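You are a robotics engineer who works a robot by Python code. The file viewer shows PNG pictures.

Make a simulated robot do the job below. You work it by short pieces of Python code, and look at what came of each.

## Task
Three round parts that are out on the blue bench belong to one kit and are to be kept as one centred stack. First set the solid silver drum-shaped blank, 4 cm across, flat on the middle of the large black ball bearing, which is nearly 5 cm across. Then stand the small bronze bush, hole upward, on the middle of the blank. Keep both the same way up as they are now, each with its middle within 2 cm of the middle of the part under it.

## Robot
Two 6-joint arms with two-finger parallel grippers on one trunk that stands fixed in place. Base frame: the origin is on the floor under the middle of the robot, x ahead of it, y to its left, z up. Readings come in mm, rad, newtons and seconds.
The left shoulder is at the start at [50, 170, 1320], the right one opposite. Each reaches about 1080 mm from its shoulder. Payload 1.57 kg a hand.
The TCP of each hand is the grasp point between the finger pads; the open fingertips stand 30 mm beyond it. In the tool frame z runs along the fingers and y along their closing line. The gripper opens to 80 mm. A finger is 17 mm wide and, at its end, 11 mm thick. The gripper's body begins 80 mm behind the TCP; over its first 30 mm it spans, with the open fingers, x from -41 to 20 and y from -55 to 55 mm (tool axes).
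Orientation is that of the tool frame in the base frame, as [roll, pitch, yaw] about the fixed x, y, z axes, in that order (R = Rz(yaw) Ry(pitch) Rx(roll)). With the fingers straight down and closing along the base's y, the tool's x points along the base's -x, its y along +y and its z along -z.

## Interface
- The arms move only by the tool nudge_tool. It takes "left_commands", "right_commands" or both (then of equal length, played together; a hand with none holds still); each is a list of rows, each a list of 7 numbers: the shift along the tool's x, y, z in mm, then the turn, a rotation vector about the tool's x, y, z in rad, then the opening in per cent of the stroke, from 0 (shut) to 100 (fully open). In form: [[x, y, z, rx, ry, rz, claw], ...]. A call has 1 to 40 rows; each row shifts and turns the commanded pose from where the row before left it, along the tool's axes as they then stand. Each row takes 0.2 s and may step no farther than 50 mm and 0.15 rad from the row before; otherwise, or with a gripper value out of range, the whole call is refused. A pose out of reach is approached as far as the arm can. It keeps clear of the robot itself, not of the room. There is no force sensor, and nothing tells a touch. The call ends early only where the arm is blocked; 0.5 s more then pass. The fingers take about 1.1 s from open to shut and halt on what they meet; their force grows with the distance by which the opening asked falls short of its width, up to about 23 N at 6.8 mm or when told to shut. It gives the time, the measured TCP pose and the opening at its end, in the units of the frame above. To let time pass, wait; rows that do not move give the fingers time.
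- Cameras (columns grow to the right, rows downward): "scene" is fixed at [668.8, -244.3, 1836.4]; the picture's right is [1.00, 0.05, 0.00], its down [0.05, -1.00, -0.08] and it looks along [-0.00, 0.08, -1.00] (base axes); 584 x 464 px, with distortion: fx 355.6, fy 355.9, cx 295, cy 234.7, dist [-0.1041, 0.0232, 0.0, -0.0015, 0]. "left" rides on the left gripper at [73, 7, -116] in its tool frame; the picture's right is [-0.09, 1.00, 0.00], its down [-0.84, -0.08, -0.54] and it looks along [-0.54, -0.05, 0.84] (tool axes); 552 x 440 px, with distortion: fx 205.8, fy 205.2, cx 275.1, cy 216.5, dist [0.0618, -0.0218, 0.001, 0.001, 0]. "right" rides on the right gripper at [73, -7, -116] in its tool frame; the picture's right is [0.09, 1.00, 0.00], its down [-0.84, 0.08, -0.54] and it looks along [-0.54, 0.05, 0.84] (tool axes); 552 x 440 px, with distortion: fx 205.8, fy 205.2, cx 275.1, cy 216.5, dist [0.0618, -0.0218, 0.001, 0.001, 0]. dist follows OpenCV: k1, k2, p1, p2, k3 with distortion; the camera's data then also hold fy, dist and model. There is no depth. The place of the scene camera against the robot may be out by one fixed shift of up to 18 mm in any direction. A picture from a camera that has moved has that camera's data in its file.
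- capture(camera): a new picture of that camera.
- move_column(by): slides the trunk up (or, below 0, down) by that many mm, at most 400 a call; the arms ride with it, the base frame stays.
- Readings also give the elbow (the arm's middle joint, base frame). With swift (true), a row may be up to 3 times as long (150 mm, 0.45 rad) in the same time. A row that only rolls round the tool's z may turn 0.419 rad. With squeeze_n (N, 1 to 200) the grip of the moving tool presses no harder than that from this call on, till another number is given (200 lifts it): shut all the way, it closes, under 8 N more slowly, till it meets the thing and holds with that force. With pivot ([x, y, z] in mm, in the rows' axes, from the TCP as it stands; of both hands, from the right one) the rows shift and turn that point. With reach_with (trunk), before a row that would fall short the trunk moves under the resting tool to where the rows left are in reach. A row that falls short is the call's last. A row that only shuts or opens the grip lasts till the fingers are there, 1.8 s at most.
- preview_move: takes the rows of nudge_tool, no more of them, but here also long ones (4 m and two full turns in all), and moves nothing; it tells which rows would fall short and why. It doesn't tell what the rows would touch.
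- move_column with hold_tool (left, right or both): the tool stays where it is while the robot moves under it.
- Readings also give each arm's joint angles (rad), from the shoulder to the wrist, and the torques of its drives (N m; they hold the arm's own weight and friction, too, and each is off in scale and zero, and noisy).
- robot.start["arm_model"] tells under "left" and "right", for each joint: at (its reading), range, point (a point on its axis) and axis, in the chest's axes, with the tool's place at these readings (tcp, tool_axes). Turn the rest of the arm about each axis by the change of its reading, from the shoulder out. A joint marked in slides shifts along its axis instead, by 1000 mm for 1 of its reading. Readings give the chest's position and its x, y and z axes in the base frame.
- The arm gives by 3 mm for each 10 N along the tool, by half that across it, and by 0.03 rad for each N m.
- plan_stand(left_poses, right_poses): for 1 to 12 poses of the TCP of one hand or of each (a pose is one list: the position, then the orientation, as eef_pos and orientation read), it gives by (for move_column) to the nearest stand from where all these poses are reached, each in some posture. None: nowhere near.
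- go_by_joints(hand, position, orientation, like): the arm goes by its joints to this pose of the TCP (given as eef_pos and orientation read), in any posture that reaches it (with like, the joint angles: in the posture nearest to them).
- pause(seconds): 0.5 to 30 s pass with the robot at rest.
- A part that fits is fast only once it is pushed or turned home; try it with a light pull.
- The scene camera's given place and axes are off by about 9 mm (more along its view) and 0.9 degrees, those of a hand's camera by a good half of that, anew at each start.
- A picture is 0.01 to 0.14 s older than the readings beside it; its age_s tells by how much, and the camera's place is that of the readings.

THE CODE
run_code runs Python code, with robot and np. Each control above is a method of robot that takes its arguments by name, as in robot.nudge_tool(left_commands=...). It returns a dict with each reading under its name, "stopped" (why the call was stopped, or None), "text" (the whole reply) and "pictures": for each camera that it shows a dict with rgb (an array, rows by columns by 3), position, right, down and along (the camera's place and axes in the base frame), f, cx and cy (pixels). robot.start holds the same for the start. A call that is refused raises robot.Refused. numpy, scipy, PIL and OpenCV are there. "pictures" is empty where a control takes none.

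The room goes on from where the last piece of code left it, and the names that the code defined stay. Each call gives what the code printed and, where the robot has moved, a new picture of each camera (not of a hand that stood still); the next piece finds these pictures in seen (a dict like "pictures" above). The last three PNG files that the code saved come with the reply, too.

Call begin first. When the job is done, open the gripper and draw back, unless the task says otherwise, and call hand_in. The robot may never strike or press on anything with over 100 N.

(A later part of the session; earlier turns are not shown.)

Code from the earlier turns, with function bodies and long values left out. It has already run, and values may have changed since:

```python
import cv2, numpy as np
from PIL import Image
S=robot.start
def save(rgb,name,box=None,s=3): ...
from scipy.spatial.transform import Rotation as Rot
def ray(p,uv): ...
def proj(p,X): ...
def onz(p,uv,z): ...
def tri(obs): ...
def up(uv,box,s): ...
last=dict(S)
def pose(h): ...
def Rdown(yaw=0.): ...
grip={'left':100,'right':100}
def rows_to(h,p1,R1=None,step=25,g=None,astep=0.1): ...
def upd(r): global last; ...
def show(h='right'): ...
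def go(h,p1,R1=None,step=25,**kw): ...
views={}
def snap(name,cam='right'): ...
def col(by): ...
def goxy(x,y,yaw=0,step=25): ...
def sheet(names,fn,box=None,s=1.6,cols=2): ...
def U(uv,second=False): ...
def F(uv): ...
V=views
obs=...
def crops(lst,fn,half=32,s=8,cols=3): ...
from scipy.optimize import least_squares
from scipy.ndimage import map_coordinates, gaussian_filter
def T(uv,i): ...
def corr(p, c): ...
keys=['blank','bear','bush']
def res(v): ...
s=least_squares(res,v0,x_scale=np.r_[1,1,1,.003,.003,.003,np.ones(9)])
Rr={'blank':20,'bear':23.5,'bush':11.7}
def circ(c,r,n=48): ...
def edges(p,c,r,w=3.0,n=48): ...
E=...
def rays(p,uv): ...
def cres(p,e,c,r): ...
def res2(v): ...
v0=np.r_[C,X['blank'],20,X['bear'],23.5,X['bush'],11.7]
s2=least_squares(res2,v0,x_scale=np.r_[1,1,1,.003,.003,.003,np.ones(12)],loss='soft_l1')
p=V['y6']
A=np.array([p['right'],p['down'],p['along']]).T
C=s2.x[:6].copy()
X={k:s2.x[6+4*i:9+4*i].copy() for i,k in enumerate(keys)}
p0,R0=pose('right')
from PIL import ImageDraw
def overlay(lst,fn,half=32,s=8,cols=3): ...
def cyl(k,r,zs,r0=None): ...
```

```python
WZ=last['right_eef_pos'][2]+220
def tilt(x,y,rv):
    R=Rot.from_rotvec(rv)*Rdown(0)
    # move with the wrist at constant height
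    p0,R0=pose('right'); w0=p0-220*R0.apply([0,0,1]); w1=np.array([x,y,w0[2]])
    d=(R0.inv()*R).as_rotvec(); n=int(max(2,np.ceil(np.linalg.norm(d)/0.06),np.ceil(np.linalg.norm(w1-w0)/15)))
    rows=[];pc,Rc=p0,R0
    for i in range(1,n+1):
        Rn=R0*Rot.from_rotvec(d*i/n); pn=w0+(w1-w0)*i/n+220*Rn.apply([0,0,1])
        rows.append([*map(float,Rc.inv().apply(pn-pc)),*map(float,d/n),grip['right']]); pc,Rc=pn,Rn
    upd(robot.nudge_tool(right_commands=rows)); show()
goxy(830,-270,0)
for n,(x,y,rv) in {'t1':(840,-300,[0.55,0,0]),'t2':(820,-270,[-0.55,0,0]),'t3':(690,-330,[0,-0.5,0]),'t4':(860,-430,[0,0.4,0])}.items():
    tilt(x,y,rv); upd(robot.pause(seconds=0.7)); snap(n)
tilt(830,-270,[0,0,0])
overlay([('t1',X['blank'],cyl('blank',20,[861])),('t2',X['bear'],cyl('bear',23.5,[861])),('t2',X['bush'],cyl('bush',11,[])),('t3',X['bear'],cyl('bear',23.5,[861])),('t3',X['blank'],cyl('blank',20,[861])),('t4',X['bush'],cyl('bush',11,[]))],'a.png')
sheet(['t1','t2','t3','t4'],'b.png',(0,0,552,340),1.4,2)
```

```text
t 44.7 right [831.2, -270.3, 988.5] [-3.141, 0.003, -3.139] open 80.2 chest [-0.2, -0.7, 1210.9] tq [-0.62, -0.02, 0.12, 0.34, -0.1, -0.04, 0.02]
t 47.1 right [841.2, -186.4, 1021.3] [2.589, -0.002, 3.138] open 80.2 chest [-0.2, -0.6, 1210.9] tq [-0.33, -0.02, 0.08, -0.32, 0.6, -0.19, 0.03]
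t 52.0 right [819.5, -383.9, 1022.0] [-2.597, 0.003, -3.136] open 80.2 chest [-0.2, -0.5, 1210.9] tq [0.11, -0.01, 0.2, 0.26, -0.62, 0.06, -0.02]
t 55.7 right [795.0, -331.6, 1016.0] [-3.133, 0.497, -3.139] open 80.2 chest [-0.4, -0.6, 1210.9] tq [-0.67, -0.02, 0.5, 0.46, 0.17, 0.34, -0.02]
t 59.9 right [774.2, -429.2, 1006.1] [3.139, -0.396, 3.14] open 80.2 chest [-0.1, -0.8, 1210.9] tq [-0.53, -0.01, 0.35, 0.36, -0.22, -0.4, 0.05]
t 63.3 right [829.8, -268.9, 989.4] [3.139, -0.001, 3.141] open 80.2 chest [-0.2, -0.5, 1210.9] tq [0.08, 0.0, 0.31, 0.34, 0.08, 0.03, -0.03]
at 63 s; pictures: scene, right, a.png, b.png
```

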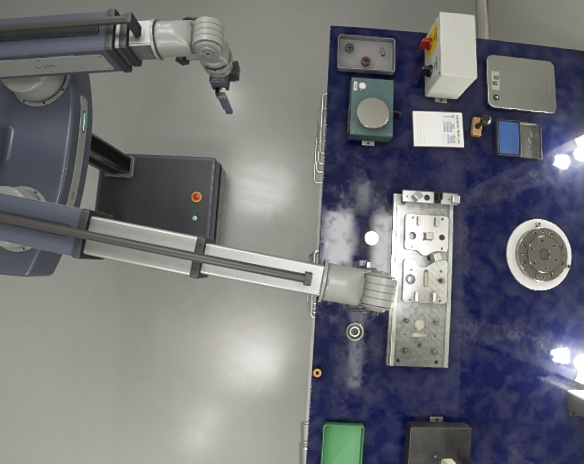

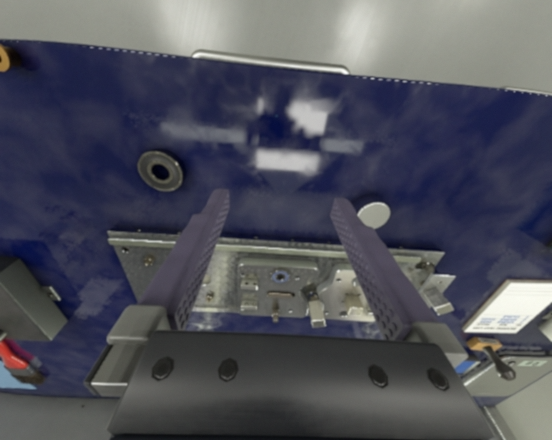

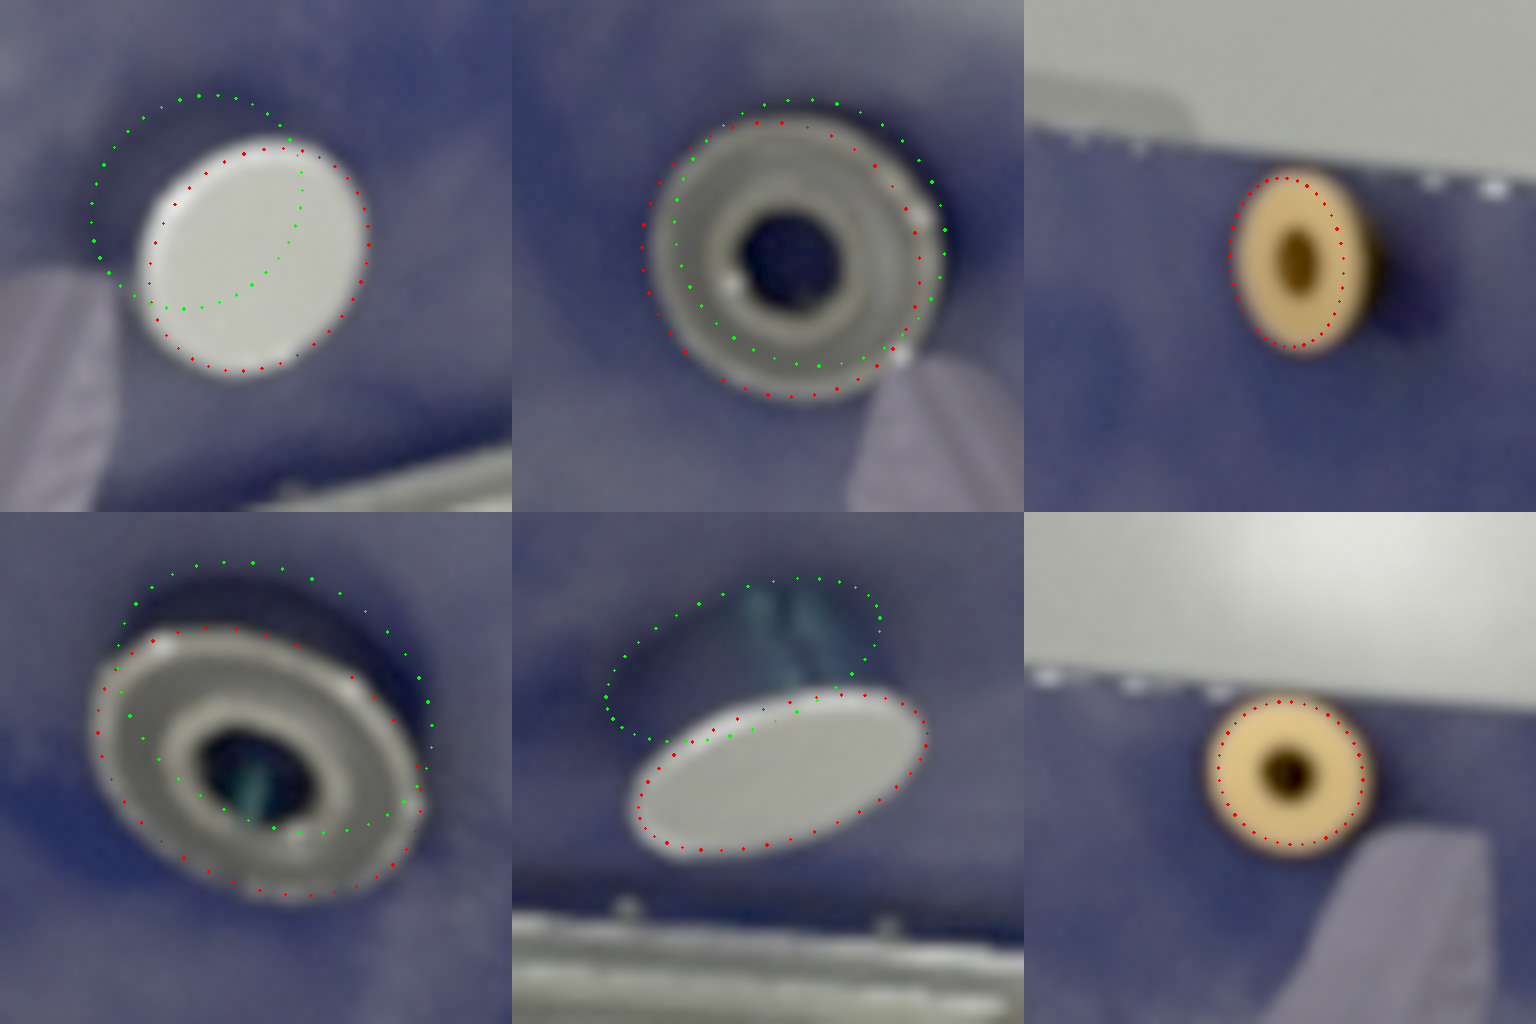

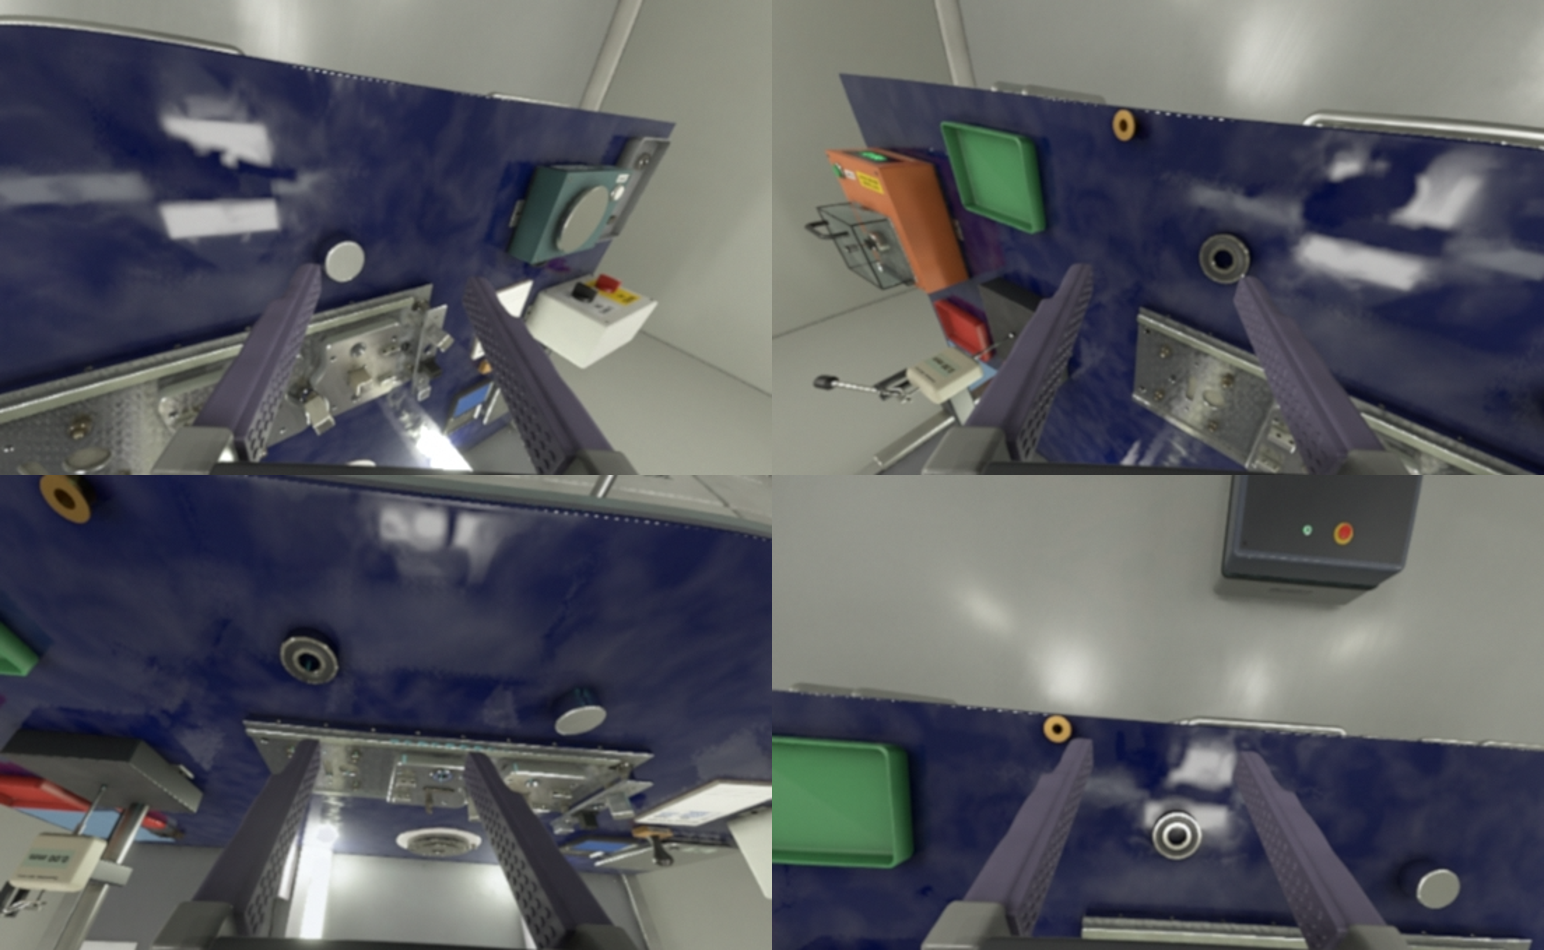

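```python
for k,ns in {'blank':['t1','t3','t4'],'bear':['t2','t3','t4'],'bush':['t2','t4']}.items():
    for n in ns: E[k].append((n,edges(corr(V[n],C),X[k],Rr[k]+.4,w=3.5)))
s3=least_squares(res2,s2.x,x_scale=np.r_[1,1,1,.003,.003,.003,np.ones(12)],loss='soft_l1')
print(s3.x[:6].round(4));print(s3.x[6:].reshape(3,4).round(1),np.std(s3.fun)*2)
print(np.sqrt(np.diag(np.linalg.inv(s3.jac.T@s3.jac))).round(3))
print('offset base',A@s3.x[:3])
C=s3.x[:6].copy(); X={k:s3.x[6+4*i:9+4*i].copy() for i,k in enumerate(keys)}
q=corr(V['y6'],C)
for dz in (30,27,24):
    print(dz,np.round([R0.inv().apply(onz(q,up(uv,(180,160),7),p0[2]-dz)-p0) for uv in [(343,205),(349,325),(1085,265),(1050,388)]],1).tolist())
```

```text
[-5.2719e+00 -7.5430e+00 -6.7550e-01 -6.6000e-03  3.0000e-03  7.1000e-03]
[[ 882.  -146.9  885.1   20.6]
 [ 849.4 -403.3  874.    24. ]
 [ 754.1 -519.6  875.6   11.4]] 0.7093463944445908
[0.348 0.48  0.371 0.001 0.001 0.001 0.248 0.254 0.526 0.12  0.229 0.215
 0.524 0.119 0.279 0.278 0.573 0.138]
offset base [-6.1580324  -5.89585085 -3.52995393]
30 [[6.2, -41.8, 30.1], [-9.1, -41.6, 30.2], [5.9, 41.0, 29.8], [-10.7, 41.0, 29.9]]
27 [[7.7, -41.2, 27.1], [-7.3, -41.1, 27.2], [7.4, 39.9, 26.8], [-8.9, 39.9, 26.9]]
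24 [[9.2, -40.6, 24.1], [-5.5, -40.5, 24.2], [8.9, 38.8, 23.8], [-7.0, 38.8, 23.9]]
at 63 s; pictures: none, as the robot has not moved
```

```python
def settle(x,y,yaw=0,tol=0.8,n=3):
    for i in range(n):
        goxy(x,y,yaw,step=15); upd(robot.pause(seconds=0.6))
        p,_=pose('right')
        if np.hypot(p[0]-x,p[1]-y)<tol: break
    show()
settle(882,-147)
col(935-last['right_eef_pos'][2]); upd(robot.pause(seconds=0.6)); show()
p=snap('g1')
def fitc(n,c,r,w=3.5,freez=False):
    q=corr(V[n],C); c=np.array(c,float)
    for it in range(2):
        e=edges(q,c,r,w)
        if freez: c=least_squares(lambda v:cres(q,e,v,r),c,loss='soft_l1',f_scale=.5).x
        else: c[:2]=least_squares(lambda v:cres(q,e,np.r_[v,c[2]],r),c[:2],loss='soft_l1',f_scale=.5).x
    return c
print(fitc('g1',X['blank'],20.5))
overlay([('g1',X['blank'],cyl('blank',20,[860]))],'a.png',half=100,s=5,cols=1)
```

```text
t 65.6 right [883.4, -148.8, 989.4] [3.139, -0.001, 3.141] open 80.2 chest [-0.0, -0.4, 1210.9] tq [-0.15, 0.0, 0.39, 0.44, 0.09, 0.04, -0.01]
t 66.8 right [881.2, -146.3, 988.3] [-3.137, -0.001, 3.14] open 80.2 chest [-0.0, -0.3, 1210.9] tq [-0.28, -0.01, -0.29, -0.24, -0.06, -0.02, 0.03]
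t 68.0 right [881.1, -144.7, 989.1] [-3.137, -0.001, 3.14] open 80.2 chest [-0.0, -0.3, 1210.9] tq [-0.01, -0.01, 0.1, 0.14, -0.02, -0.03, 0.01]
t 68.6 right [881.0, -144.7, 989.1] [-3.137, -0.001, 3.14] open 80.2 chest [-0.0, -0.3, 1210.9] tq [-0.22, -0.02, -0.17, -0.06, -0.01, -0.03, 0.0]
t 69.9 right [881.7, -147.9, 934.2] [-3.137, -0.001, 3.14] open 80.2 chest [0.0, 0.4, 1155.9] tq [-0.4, -0.01, 0.01, 0.06, -0.02, -0.02, -0.01]
t 70.5 right [881.2, -147.9, 934.1] [-3.137, -0.001, 3.14] open 80.2 chest [0.0, 0.4, 1155.8] tq [0.0, -0.03, -0.16, -0.11, -0.02, -0.04, 0.0]
[ 879.52496048 -147.9300863   885.07808834]
at 70 s; pictures: scene, right, left, a.png
```

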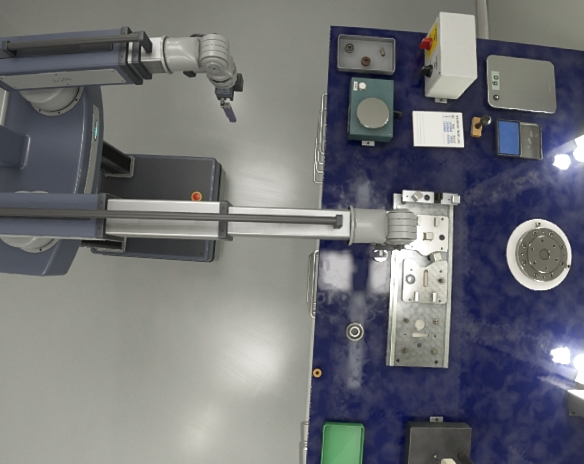

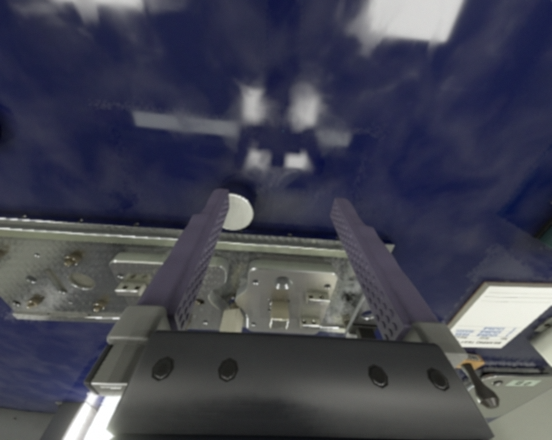

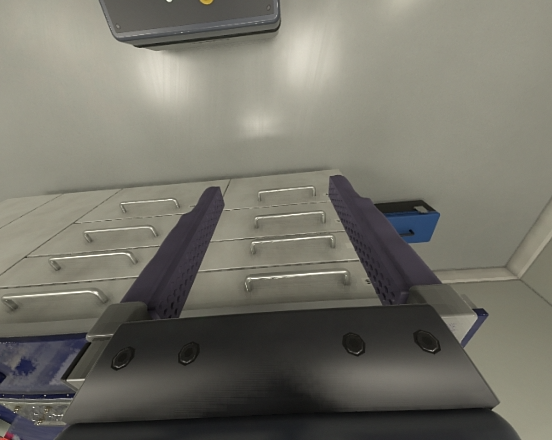

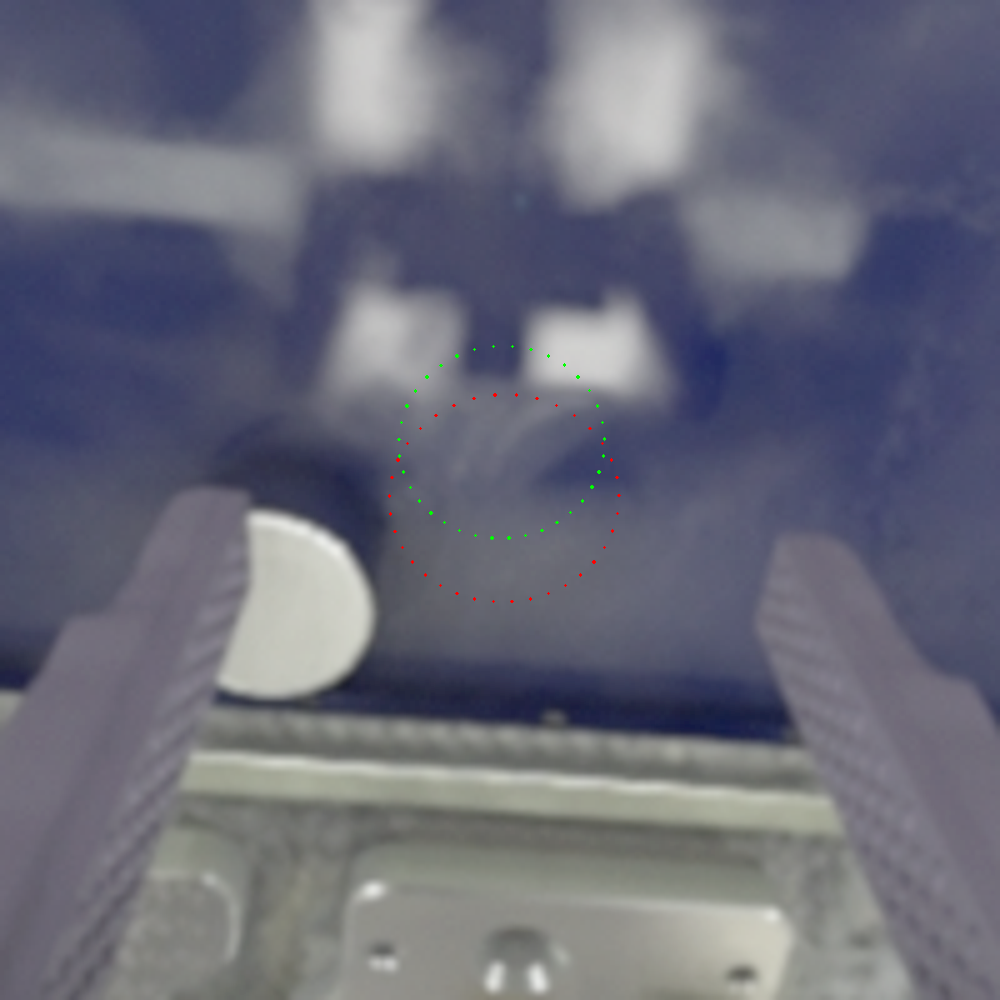

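```python
print(onz(corr(V['g1'],C),(235.5,211.5),885))
col(990-last['right_eef_pos'][2])
goxy(860,-190); upd(robot.pause(seconds=0.7)); snap('h1')
goxy(760,-300); upd(robot.pause(seconds=0.7)); snap('h2')
sc=snap('s2','scene')
sheet(['h1','h2'],'a.png',(0,40,552,340),2.2,1)
V['s0']=S['pictures']['scene']
sheet(['s0','s2'],'b.png',(290,170,480,440),4,2)
```

```text
[ 906.03672608 -185.44283334  885.        ]
t 71.8 right [881.9, -147.0, 990.5] [-3.137, -0.001, 3.14] open 80.2 chest [-0.1, -0.7, 1211.2] tq [-0.53, -0.01, -0.37, -0.26, -0.08, -0.05, 0.03]
t 72.7 right [857.4, -190.9, 991.3] [3.137, 0.006, -3.14] open 80.2 chest [-0.1, -0.7, 1211.2] tq [-0.49, -0.02, 0.05, 0.2, -0.11, -0.11, 0.04]
t 75.0 right [762.4, -298.8, 991.3] [-3.138, 0.001, -3.141] open 80.2 chest [-0.3, -0.9, 1211.2] tq [-0.49, 0.0, -0.06, 0.04, -0.12, -0.13, 0.05]
at 76 s; pictures: scene, right, left, a.png, b.png
```

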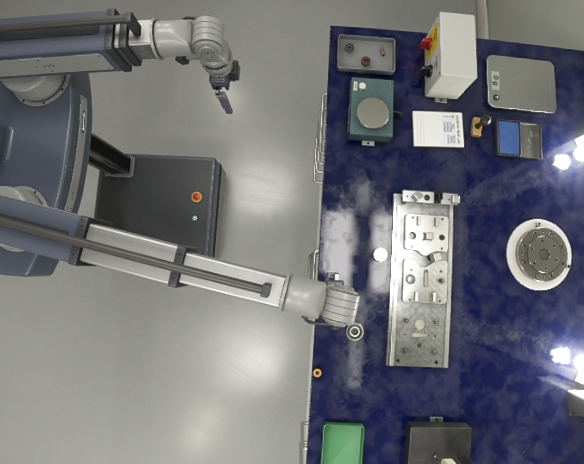

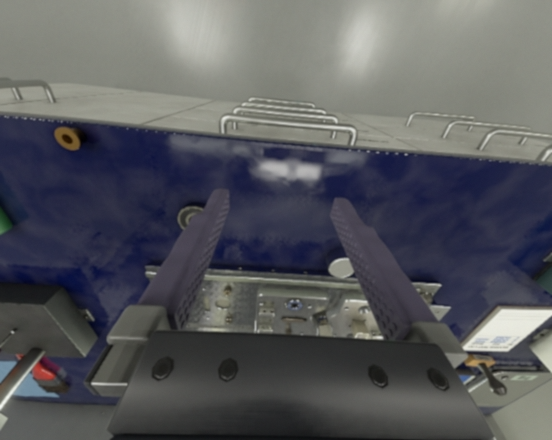

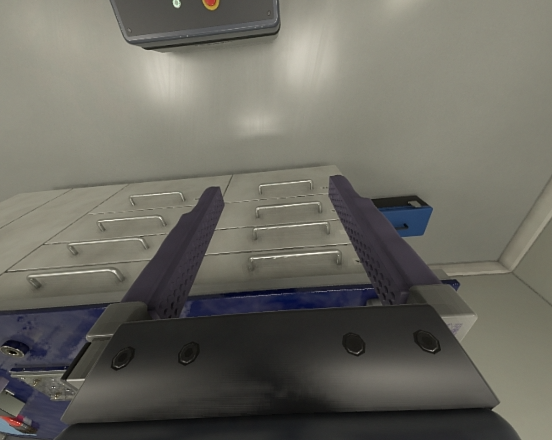

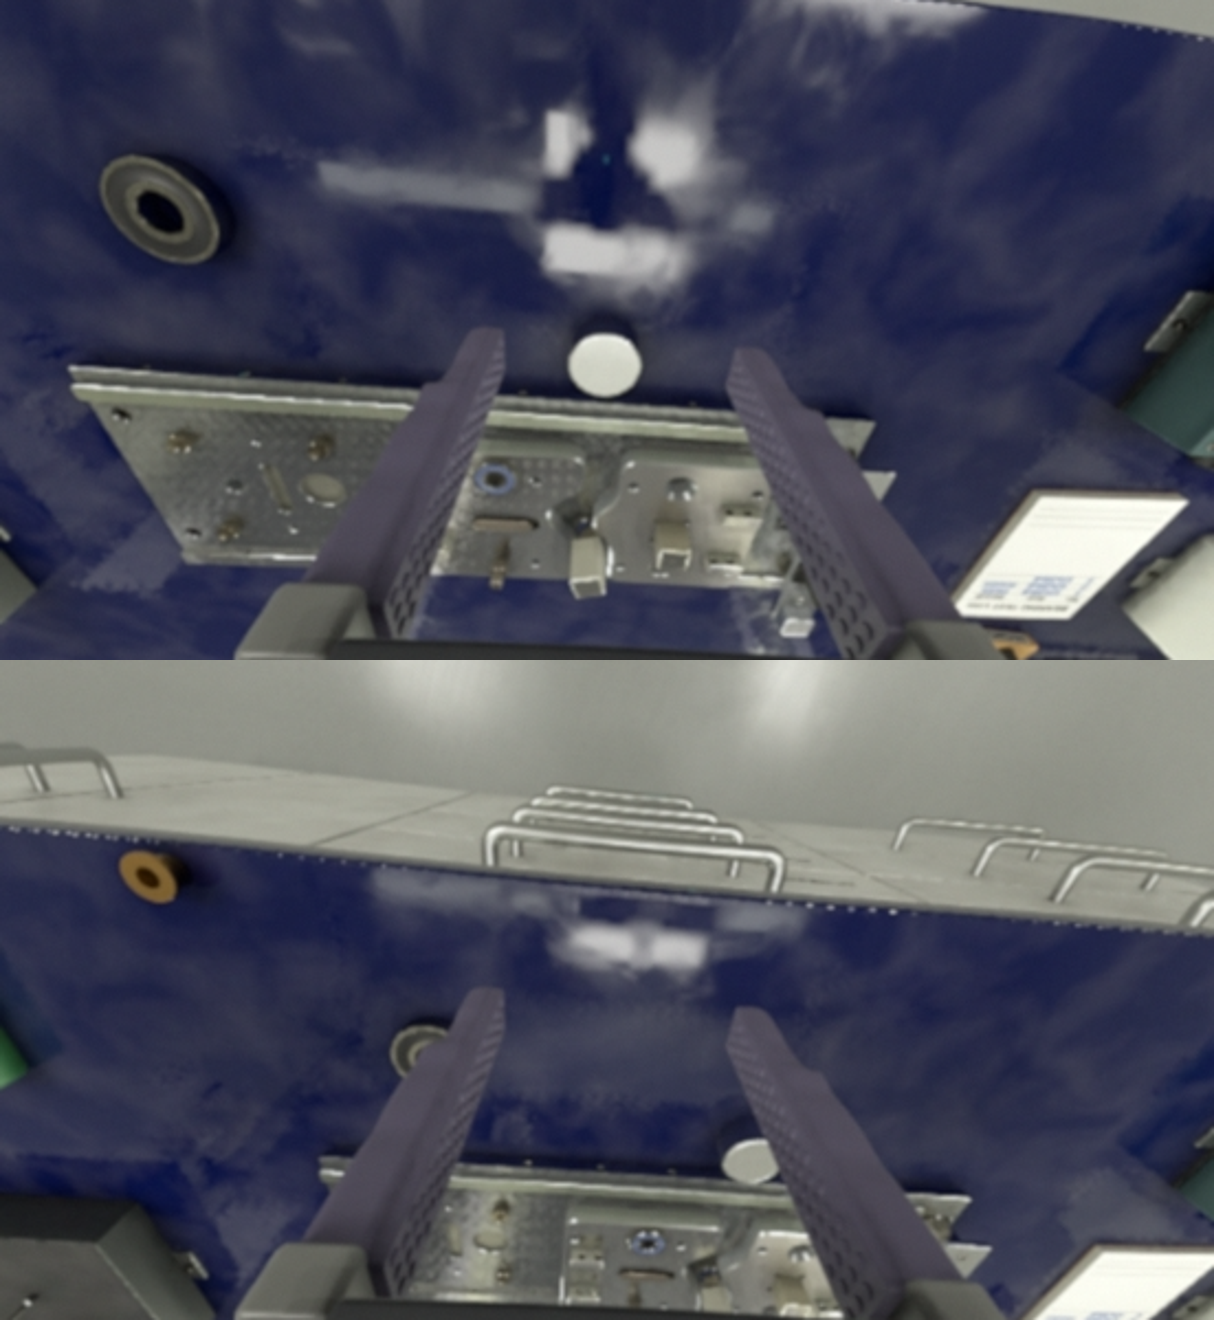

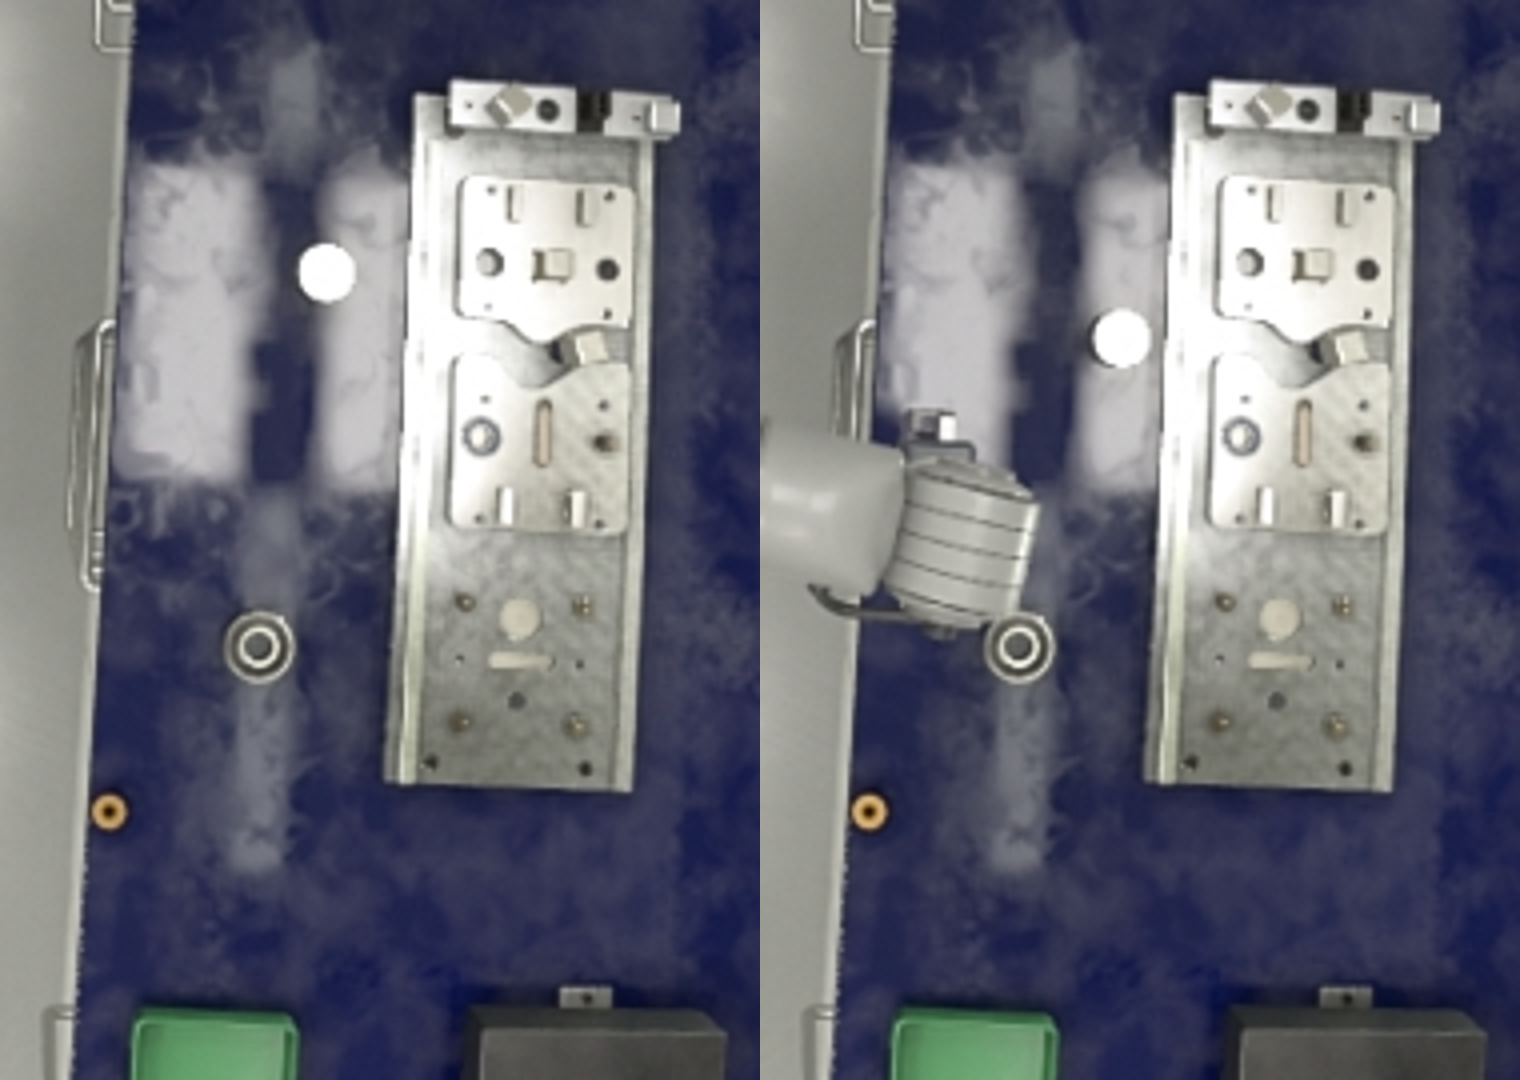

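```python
b=fitc('h1',[906,-185.4,885],20.5); print(b, fitc('h1',b,20.6,freez=True))
print('bear',fitc('h1',X['bear'],24),'bush',fitc('h2',X['bush'],11.4))
X['blank']=b
goxy(b[0],b[1]); upd(robot.pause(seconds=0.6)); show()
snap('g2a'); print(fitc('g2a',b,20.5))
col(935-last['right_eef_pos'][2]); upd(robot.pause(seconds=0.6)); show()
snap('g2'); print(fitc('g2',b,20.5))
overlay([(n,X['blank'],cyl('blank',20,[860])) for n in ('g2a','g2')],'a.png',half=90,s=4,cols=2)
```

```text
[ 906.62984519 -191.98424659  885.        ] [ 908.51788282 -191.82493045  881.82531061]
bear [ 848.38585667 -403.87130754  874.03295619] bush [ 754.43028116 -520.46796448  875.5702408 ]
t 77.7 right [907.2, -193.0, 989.7] [3.137, -0.006, 3.141] open 80.2 chest [0.1, -0.6, 1211.2] tq [-0.56, -0.01, 0.06, 0.11, 0.06, 0.05, 0.04]
t 78.3 right [907.1, -192.9, 989.8] [3.136, -0.005, -3.14] open 80.2 chest [-0.1, -0.8, 1211.2] tq [0.36, -0.02, -0.22, -0.15, -0.01, -0.02, -0.01]
[ 906.73637152 -191.76596345  885.        ]
t 79.4 right [906.6, -192.9, 935.0] [3.137, -0.005, -3.14] open 80.2 chest [1.6, -0.2, 1155.7] tq [0.06, -0.02, -0.45, -0.34, 0.0, -0.04, 0.0]
t 80.0 right [908.1, -192.3, 935.9] [3.137, -0.005, -3.14] open 80.2 chest [0.9, 0.1, 1156.2] tq [-0.09, -0.02, 0.0, -0.06, 0.01, -0.03, 0.0]
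[ 908.21669534 -190.05149577  885.        ]
at 80 s; pictures: scene, right, left, a.png
```

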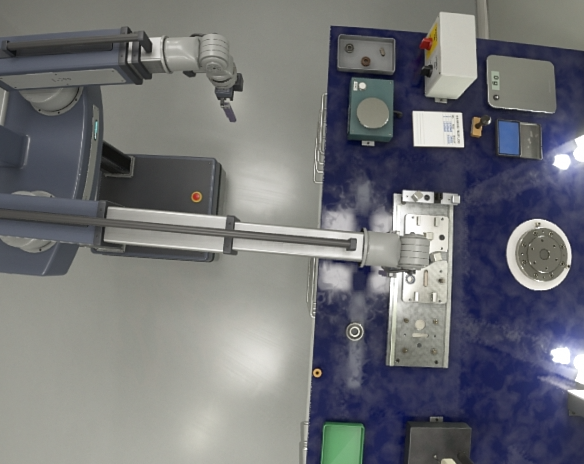

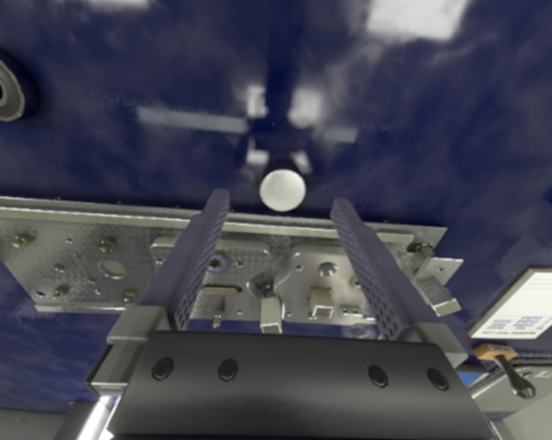

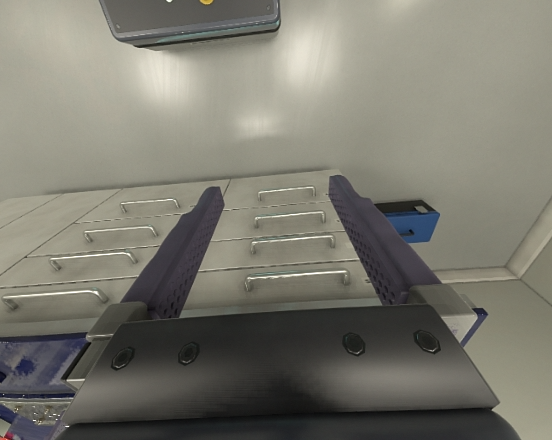

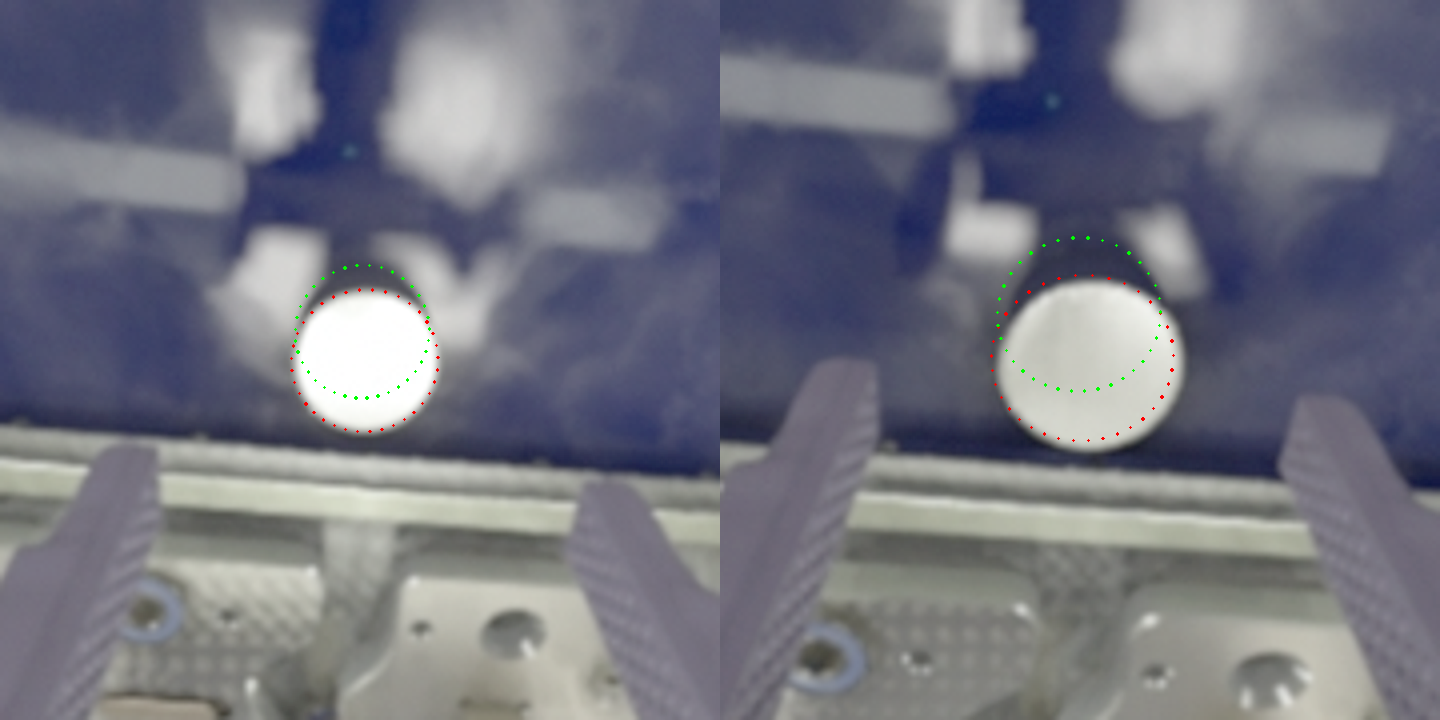

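```python
def rel(c):
    p,R=pose('right'); return R.inv().apply(np.array(c)-p)
def nud(dx=0,dy=0,**kw):
    p,R=pose('right'); d=R.inv().apply([dx,dy,0]); d[2]=0
    upd(robot.nudge_tool(right_commands=[[float(d[0]),float(d[1]),0,0,0,0,grip['right']]],**kw)); upd(robot.pause(seconds=0.5)); show()
nud(0,1.5)
col(895-935.3); upd(robot.pause(seconds=0.5)); show()
snap('g3'); c=fitc('g3',[907.5,-191,885],20.4,w=5); print(c,rel(c))
c2=fitc('g3',c,20.4,freez=True); print(c2,rel(c2))
overlay([('g3',c,[(c,20)])],'a.png',half=90,s=5,cols=1)
```

```text
t 81.1 right [907.0, -191.2, 936.2] [3.137, -0.005, -3.14] open 80.2 chest [0.9, 0.1, 1156.2] tq [0.21, -0.01, -0.07, -0.01, 0.0, -0.04, 0.0]
t 82.2 right [906.3, -190.5, 896.4] [3.137, -0.005, -3.14] open 80.2 chest [1.6, -0.1, 1117.5] tq [-0.04, -0.02, 0.1, 0.16, -0.01, -0.03, 0.0]
t 82.7 right [906.4, -190.5, 896.3] [3.137, -0.005, -3.14] open 80.2 chest [1.7, -0.1, 1117.5] tq [-0.06, -0.02, -0.05, 0.01, -0.01, -0.03, 0.01]
[ 908.98451872 -190.10028618  885.        ] [-2.6416195   0.34375611 11.28863084]
[ 909.54379127 -190.00186546  884.09607667] [-3.2055607   0.43714645 12.19018416]
at 83 s; pictures: scene, right, left, a.png
```

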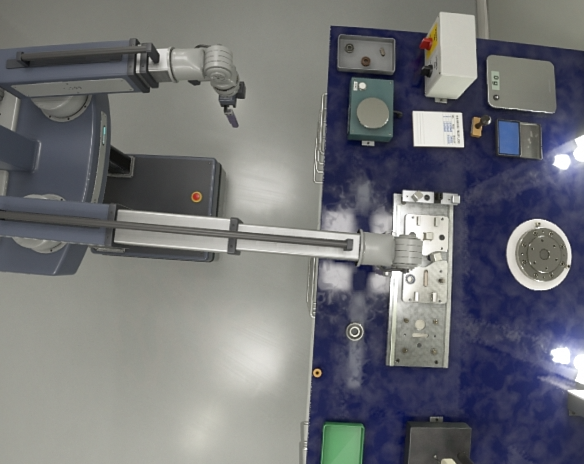

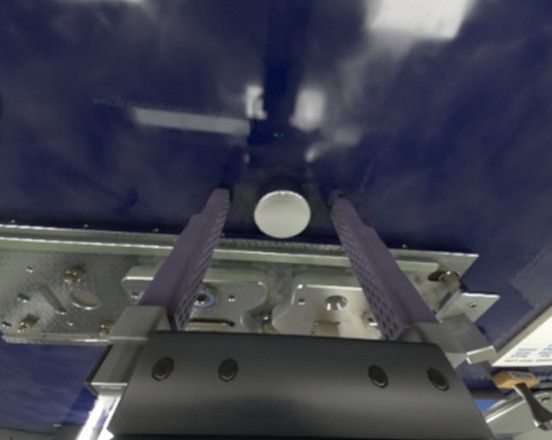

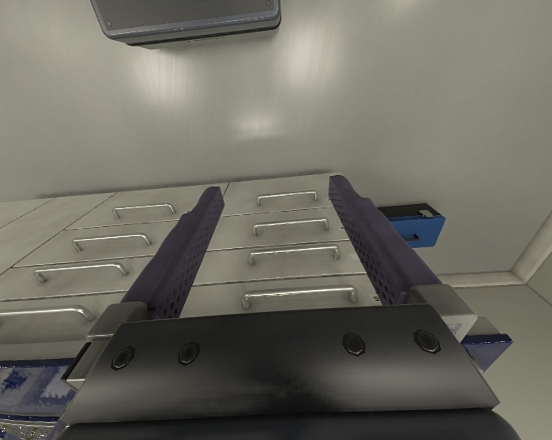

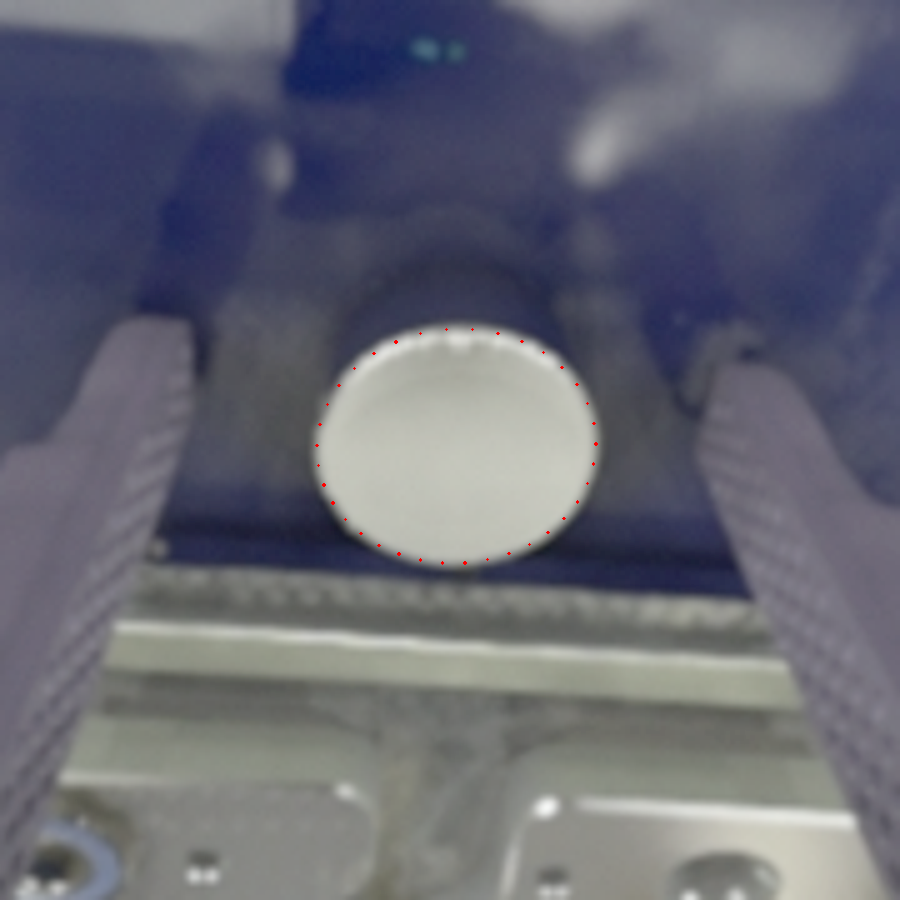

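```python
nud(2,0)
snap('g4'); c=fitc('g4',c,20.4,w=5); print(c,rel(c))
def setgrip(g,n=1,**kw):
    g0=grip['right']; grip['right']=g
    rows=[[0,0,0,0,0,0,float(g0+(g-g0)*(i+1)/n)] for i in range(n)]+[[0,0,0,0,0,0,g]]*2
    upd(robot.nudge_tool(right_commands=rows,**kw)); show()
if np.hypot(*rel(c)[:2])<4:
    setgrip(60); setgrip(38,4); setgrip(0)
    upd(robot.pause(seconds=0.5)); show()
    zg=last['right_eef_pos'][2]; chg=last['chest position'][2]
    snap('g5')
    col(15); upd(robot.pause(seconds=0.5)); show(); snap('g6')
    sheet(['g5','g6'],'a.png',(190,130,380,290),4,2)
```

```text
t 83.8 right [910.2, -190.7, 895.5] [3.137, -0.005, -3.14] open 80.2 chest [1.7, -0.1, 1117.5] tq [-0.06, -0.02, -0.18, -0.1, -0.02, -0.03, 0.0]
[ 906.68913742 -192.09965995  885.        ] [ 3.46054361 -1.44235465 10.51092075]
t 85.2 right [910.3, -190.7, 895.5] [3.137, -0.005, -3.14] open 47.8 chest [1.7, -0.1, 1117.5] tq [-0.05, -0.02, -0.28, -0.23, -0.01, -0.03, 0.0]
t 87.6 right [910.4, -190.8, 895.5] [3.138, -0.006, -3.141] open 38.9 chest [1.8, -0.1, 1117.5] tq [0.05, 0.0, -0.53, -0.46, -0.04, -0.14, 0.0]
t 88.4 right [910.3, -190.8, 895.5] [3.138, -0.006, -3.141] open 38.9 chest [1.7, -0.1, 1117.5] tq [-0.04, -0.01, -0.35, -0.26, -0.03, -0.12, -0.01]
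t 88.9 right [910.3, -190.8, 895.5] [3.138, -0.006, -3.141] open 38.9 chest [1.7, -0.1, 1117.5] tq [0.06, -0.02, -0.36, -0.3, -0.03, -0.11, 0.0]
t 89.7 right [909.7, -191.2, 910.0] [3.138, -0.006, -3.141] open 38.9 chest [1.1, -0.3, 1130.6] tq [-0.01, 0.0, -0.35, -0.27, -0.01, -0.04, 0.0]
t 90.2 right [909.6, -191.2, 910.1] [3.138, -0.006, -3.141] open 38.9 chest [1.1, -0.3, 1130.7] tq [-0.05, -0.03, 0.13, 0.17, -0.01, -0.04, 0.0]
at 90 s; pictures: scene, right, left, a.png
```

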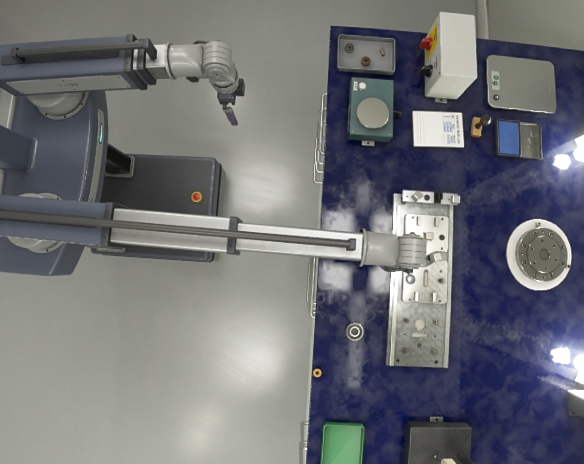

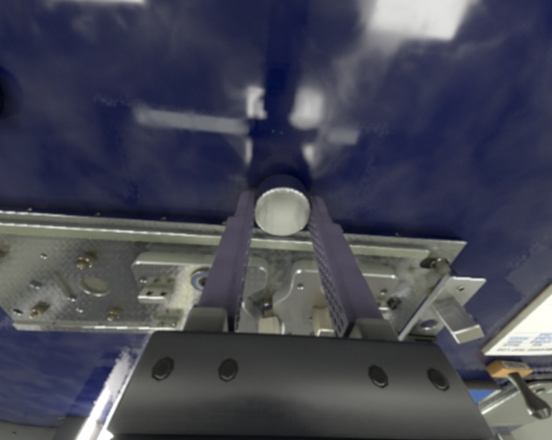

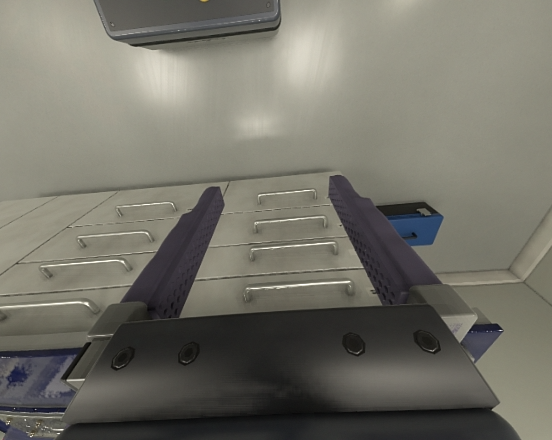

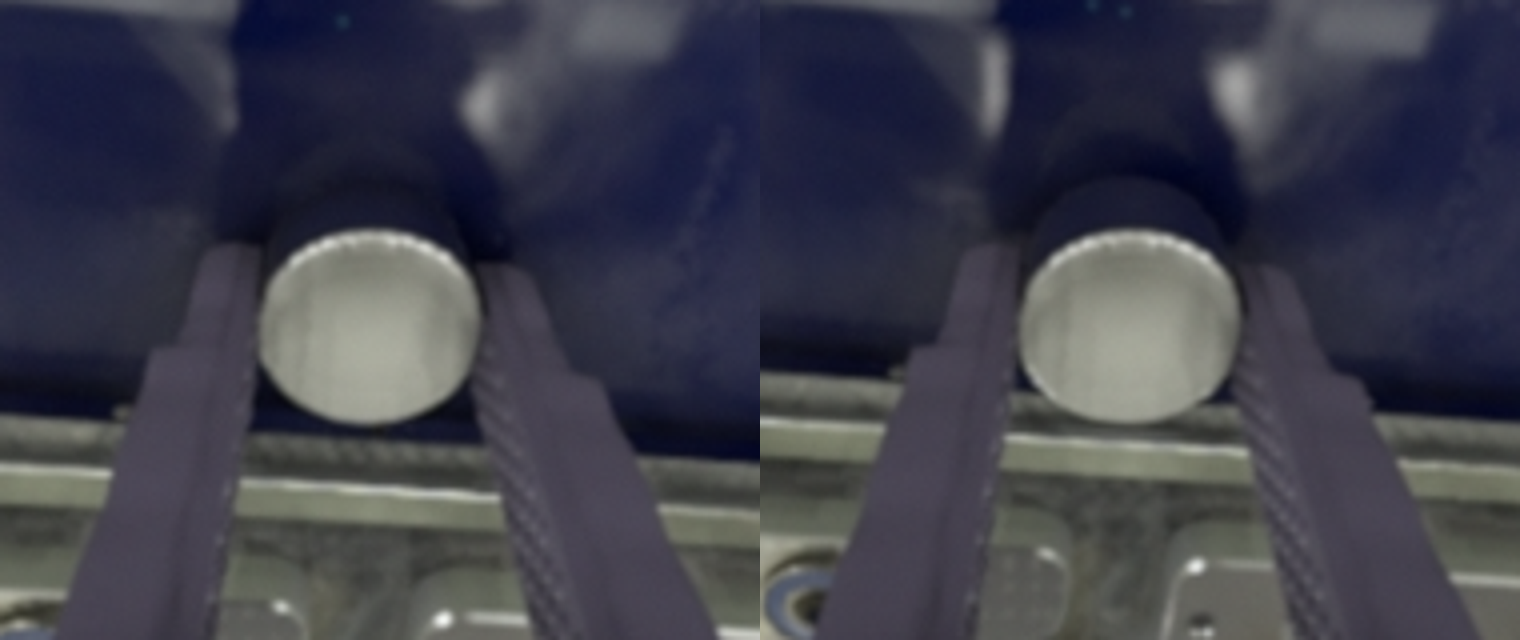

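```python
p,R=pose('right')
cb=fitc('g6',p+R.apply([0,0,10.7]),20.0,freez=True); hb=rel(cb); print('held top centre in tool',hb)
cb=fitc('g6',p+R.apply([0,0,10.7]),20.0); hb=rel(cb); print('held top centre in tool',hb)
col(965-last['right_eef_pos'][2])
goxy(880,-403,step=15); upd(robot.pause(seconds=0.6)); show()
snap('p1'); c=fitc('p1',X['bear'],24,w=4); print('bearing',c)
overlay([('p1',c,[(c,23.5)])],'a.png',half=90,s=5,cols=1)
```

```text
held top centre in tool [ 2.2563248  -0.86608414 10.54182339]
held top centre in tool [ 2.16048851 -0.85481462 10.7098921 ]
t 91.5 right [909.8, -191.3, 964.7] [3.138, -0.006, -3.141] open 38.9 chest [1.4, -0.3, 1185.0] tq [-0.04, -0.01, 0.07, 0.13, -0.01, -0.06, 0.0]
t 94.9 right [880.5, -401.6, 964.3] [-3.141, 0.0, -3.14] open 38.9 chest [1.3, -0.8, 1185.0] tq [-0.27, -0.01, -0.37, -0.3, -0.11, -0.01, -0.01]
t 95.5 right [880.5, -401.4, 964.4] [-3.139, 0.0, -3.14] open 38.9 chest [1.3, -0.7, 1185.0] tq [-0.18, -0.02, -0.17, -0.07, 0.0, -0.05, 0.0]
bearing [ 850.67244758 -402.46254015  874.03295619]
at 96 s; pictures: scene, right, left, a.png
```

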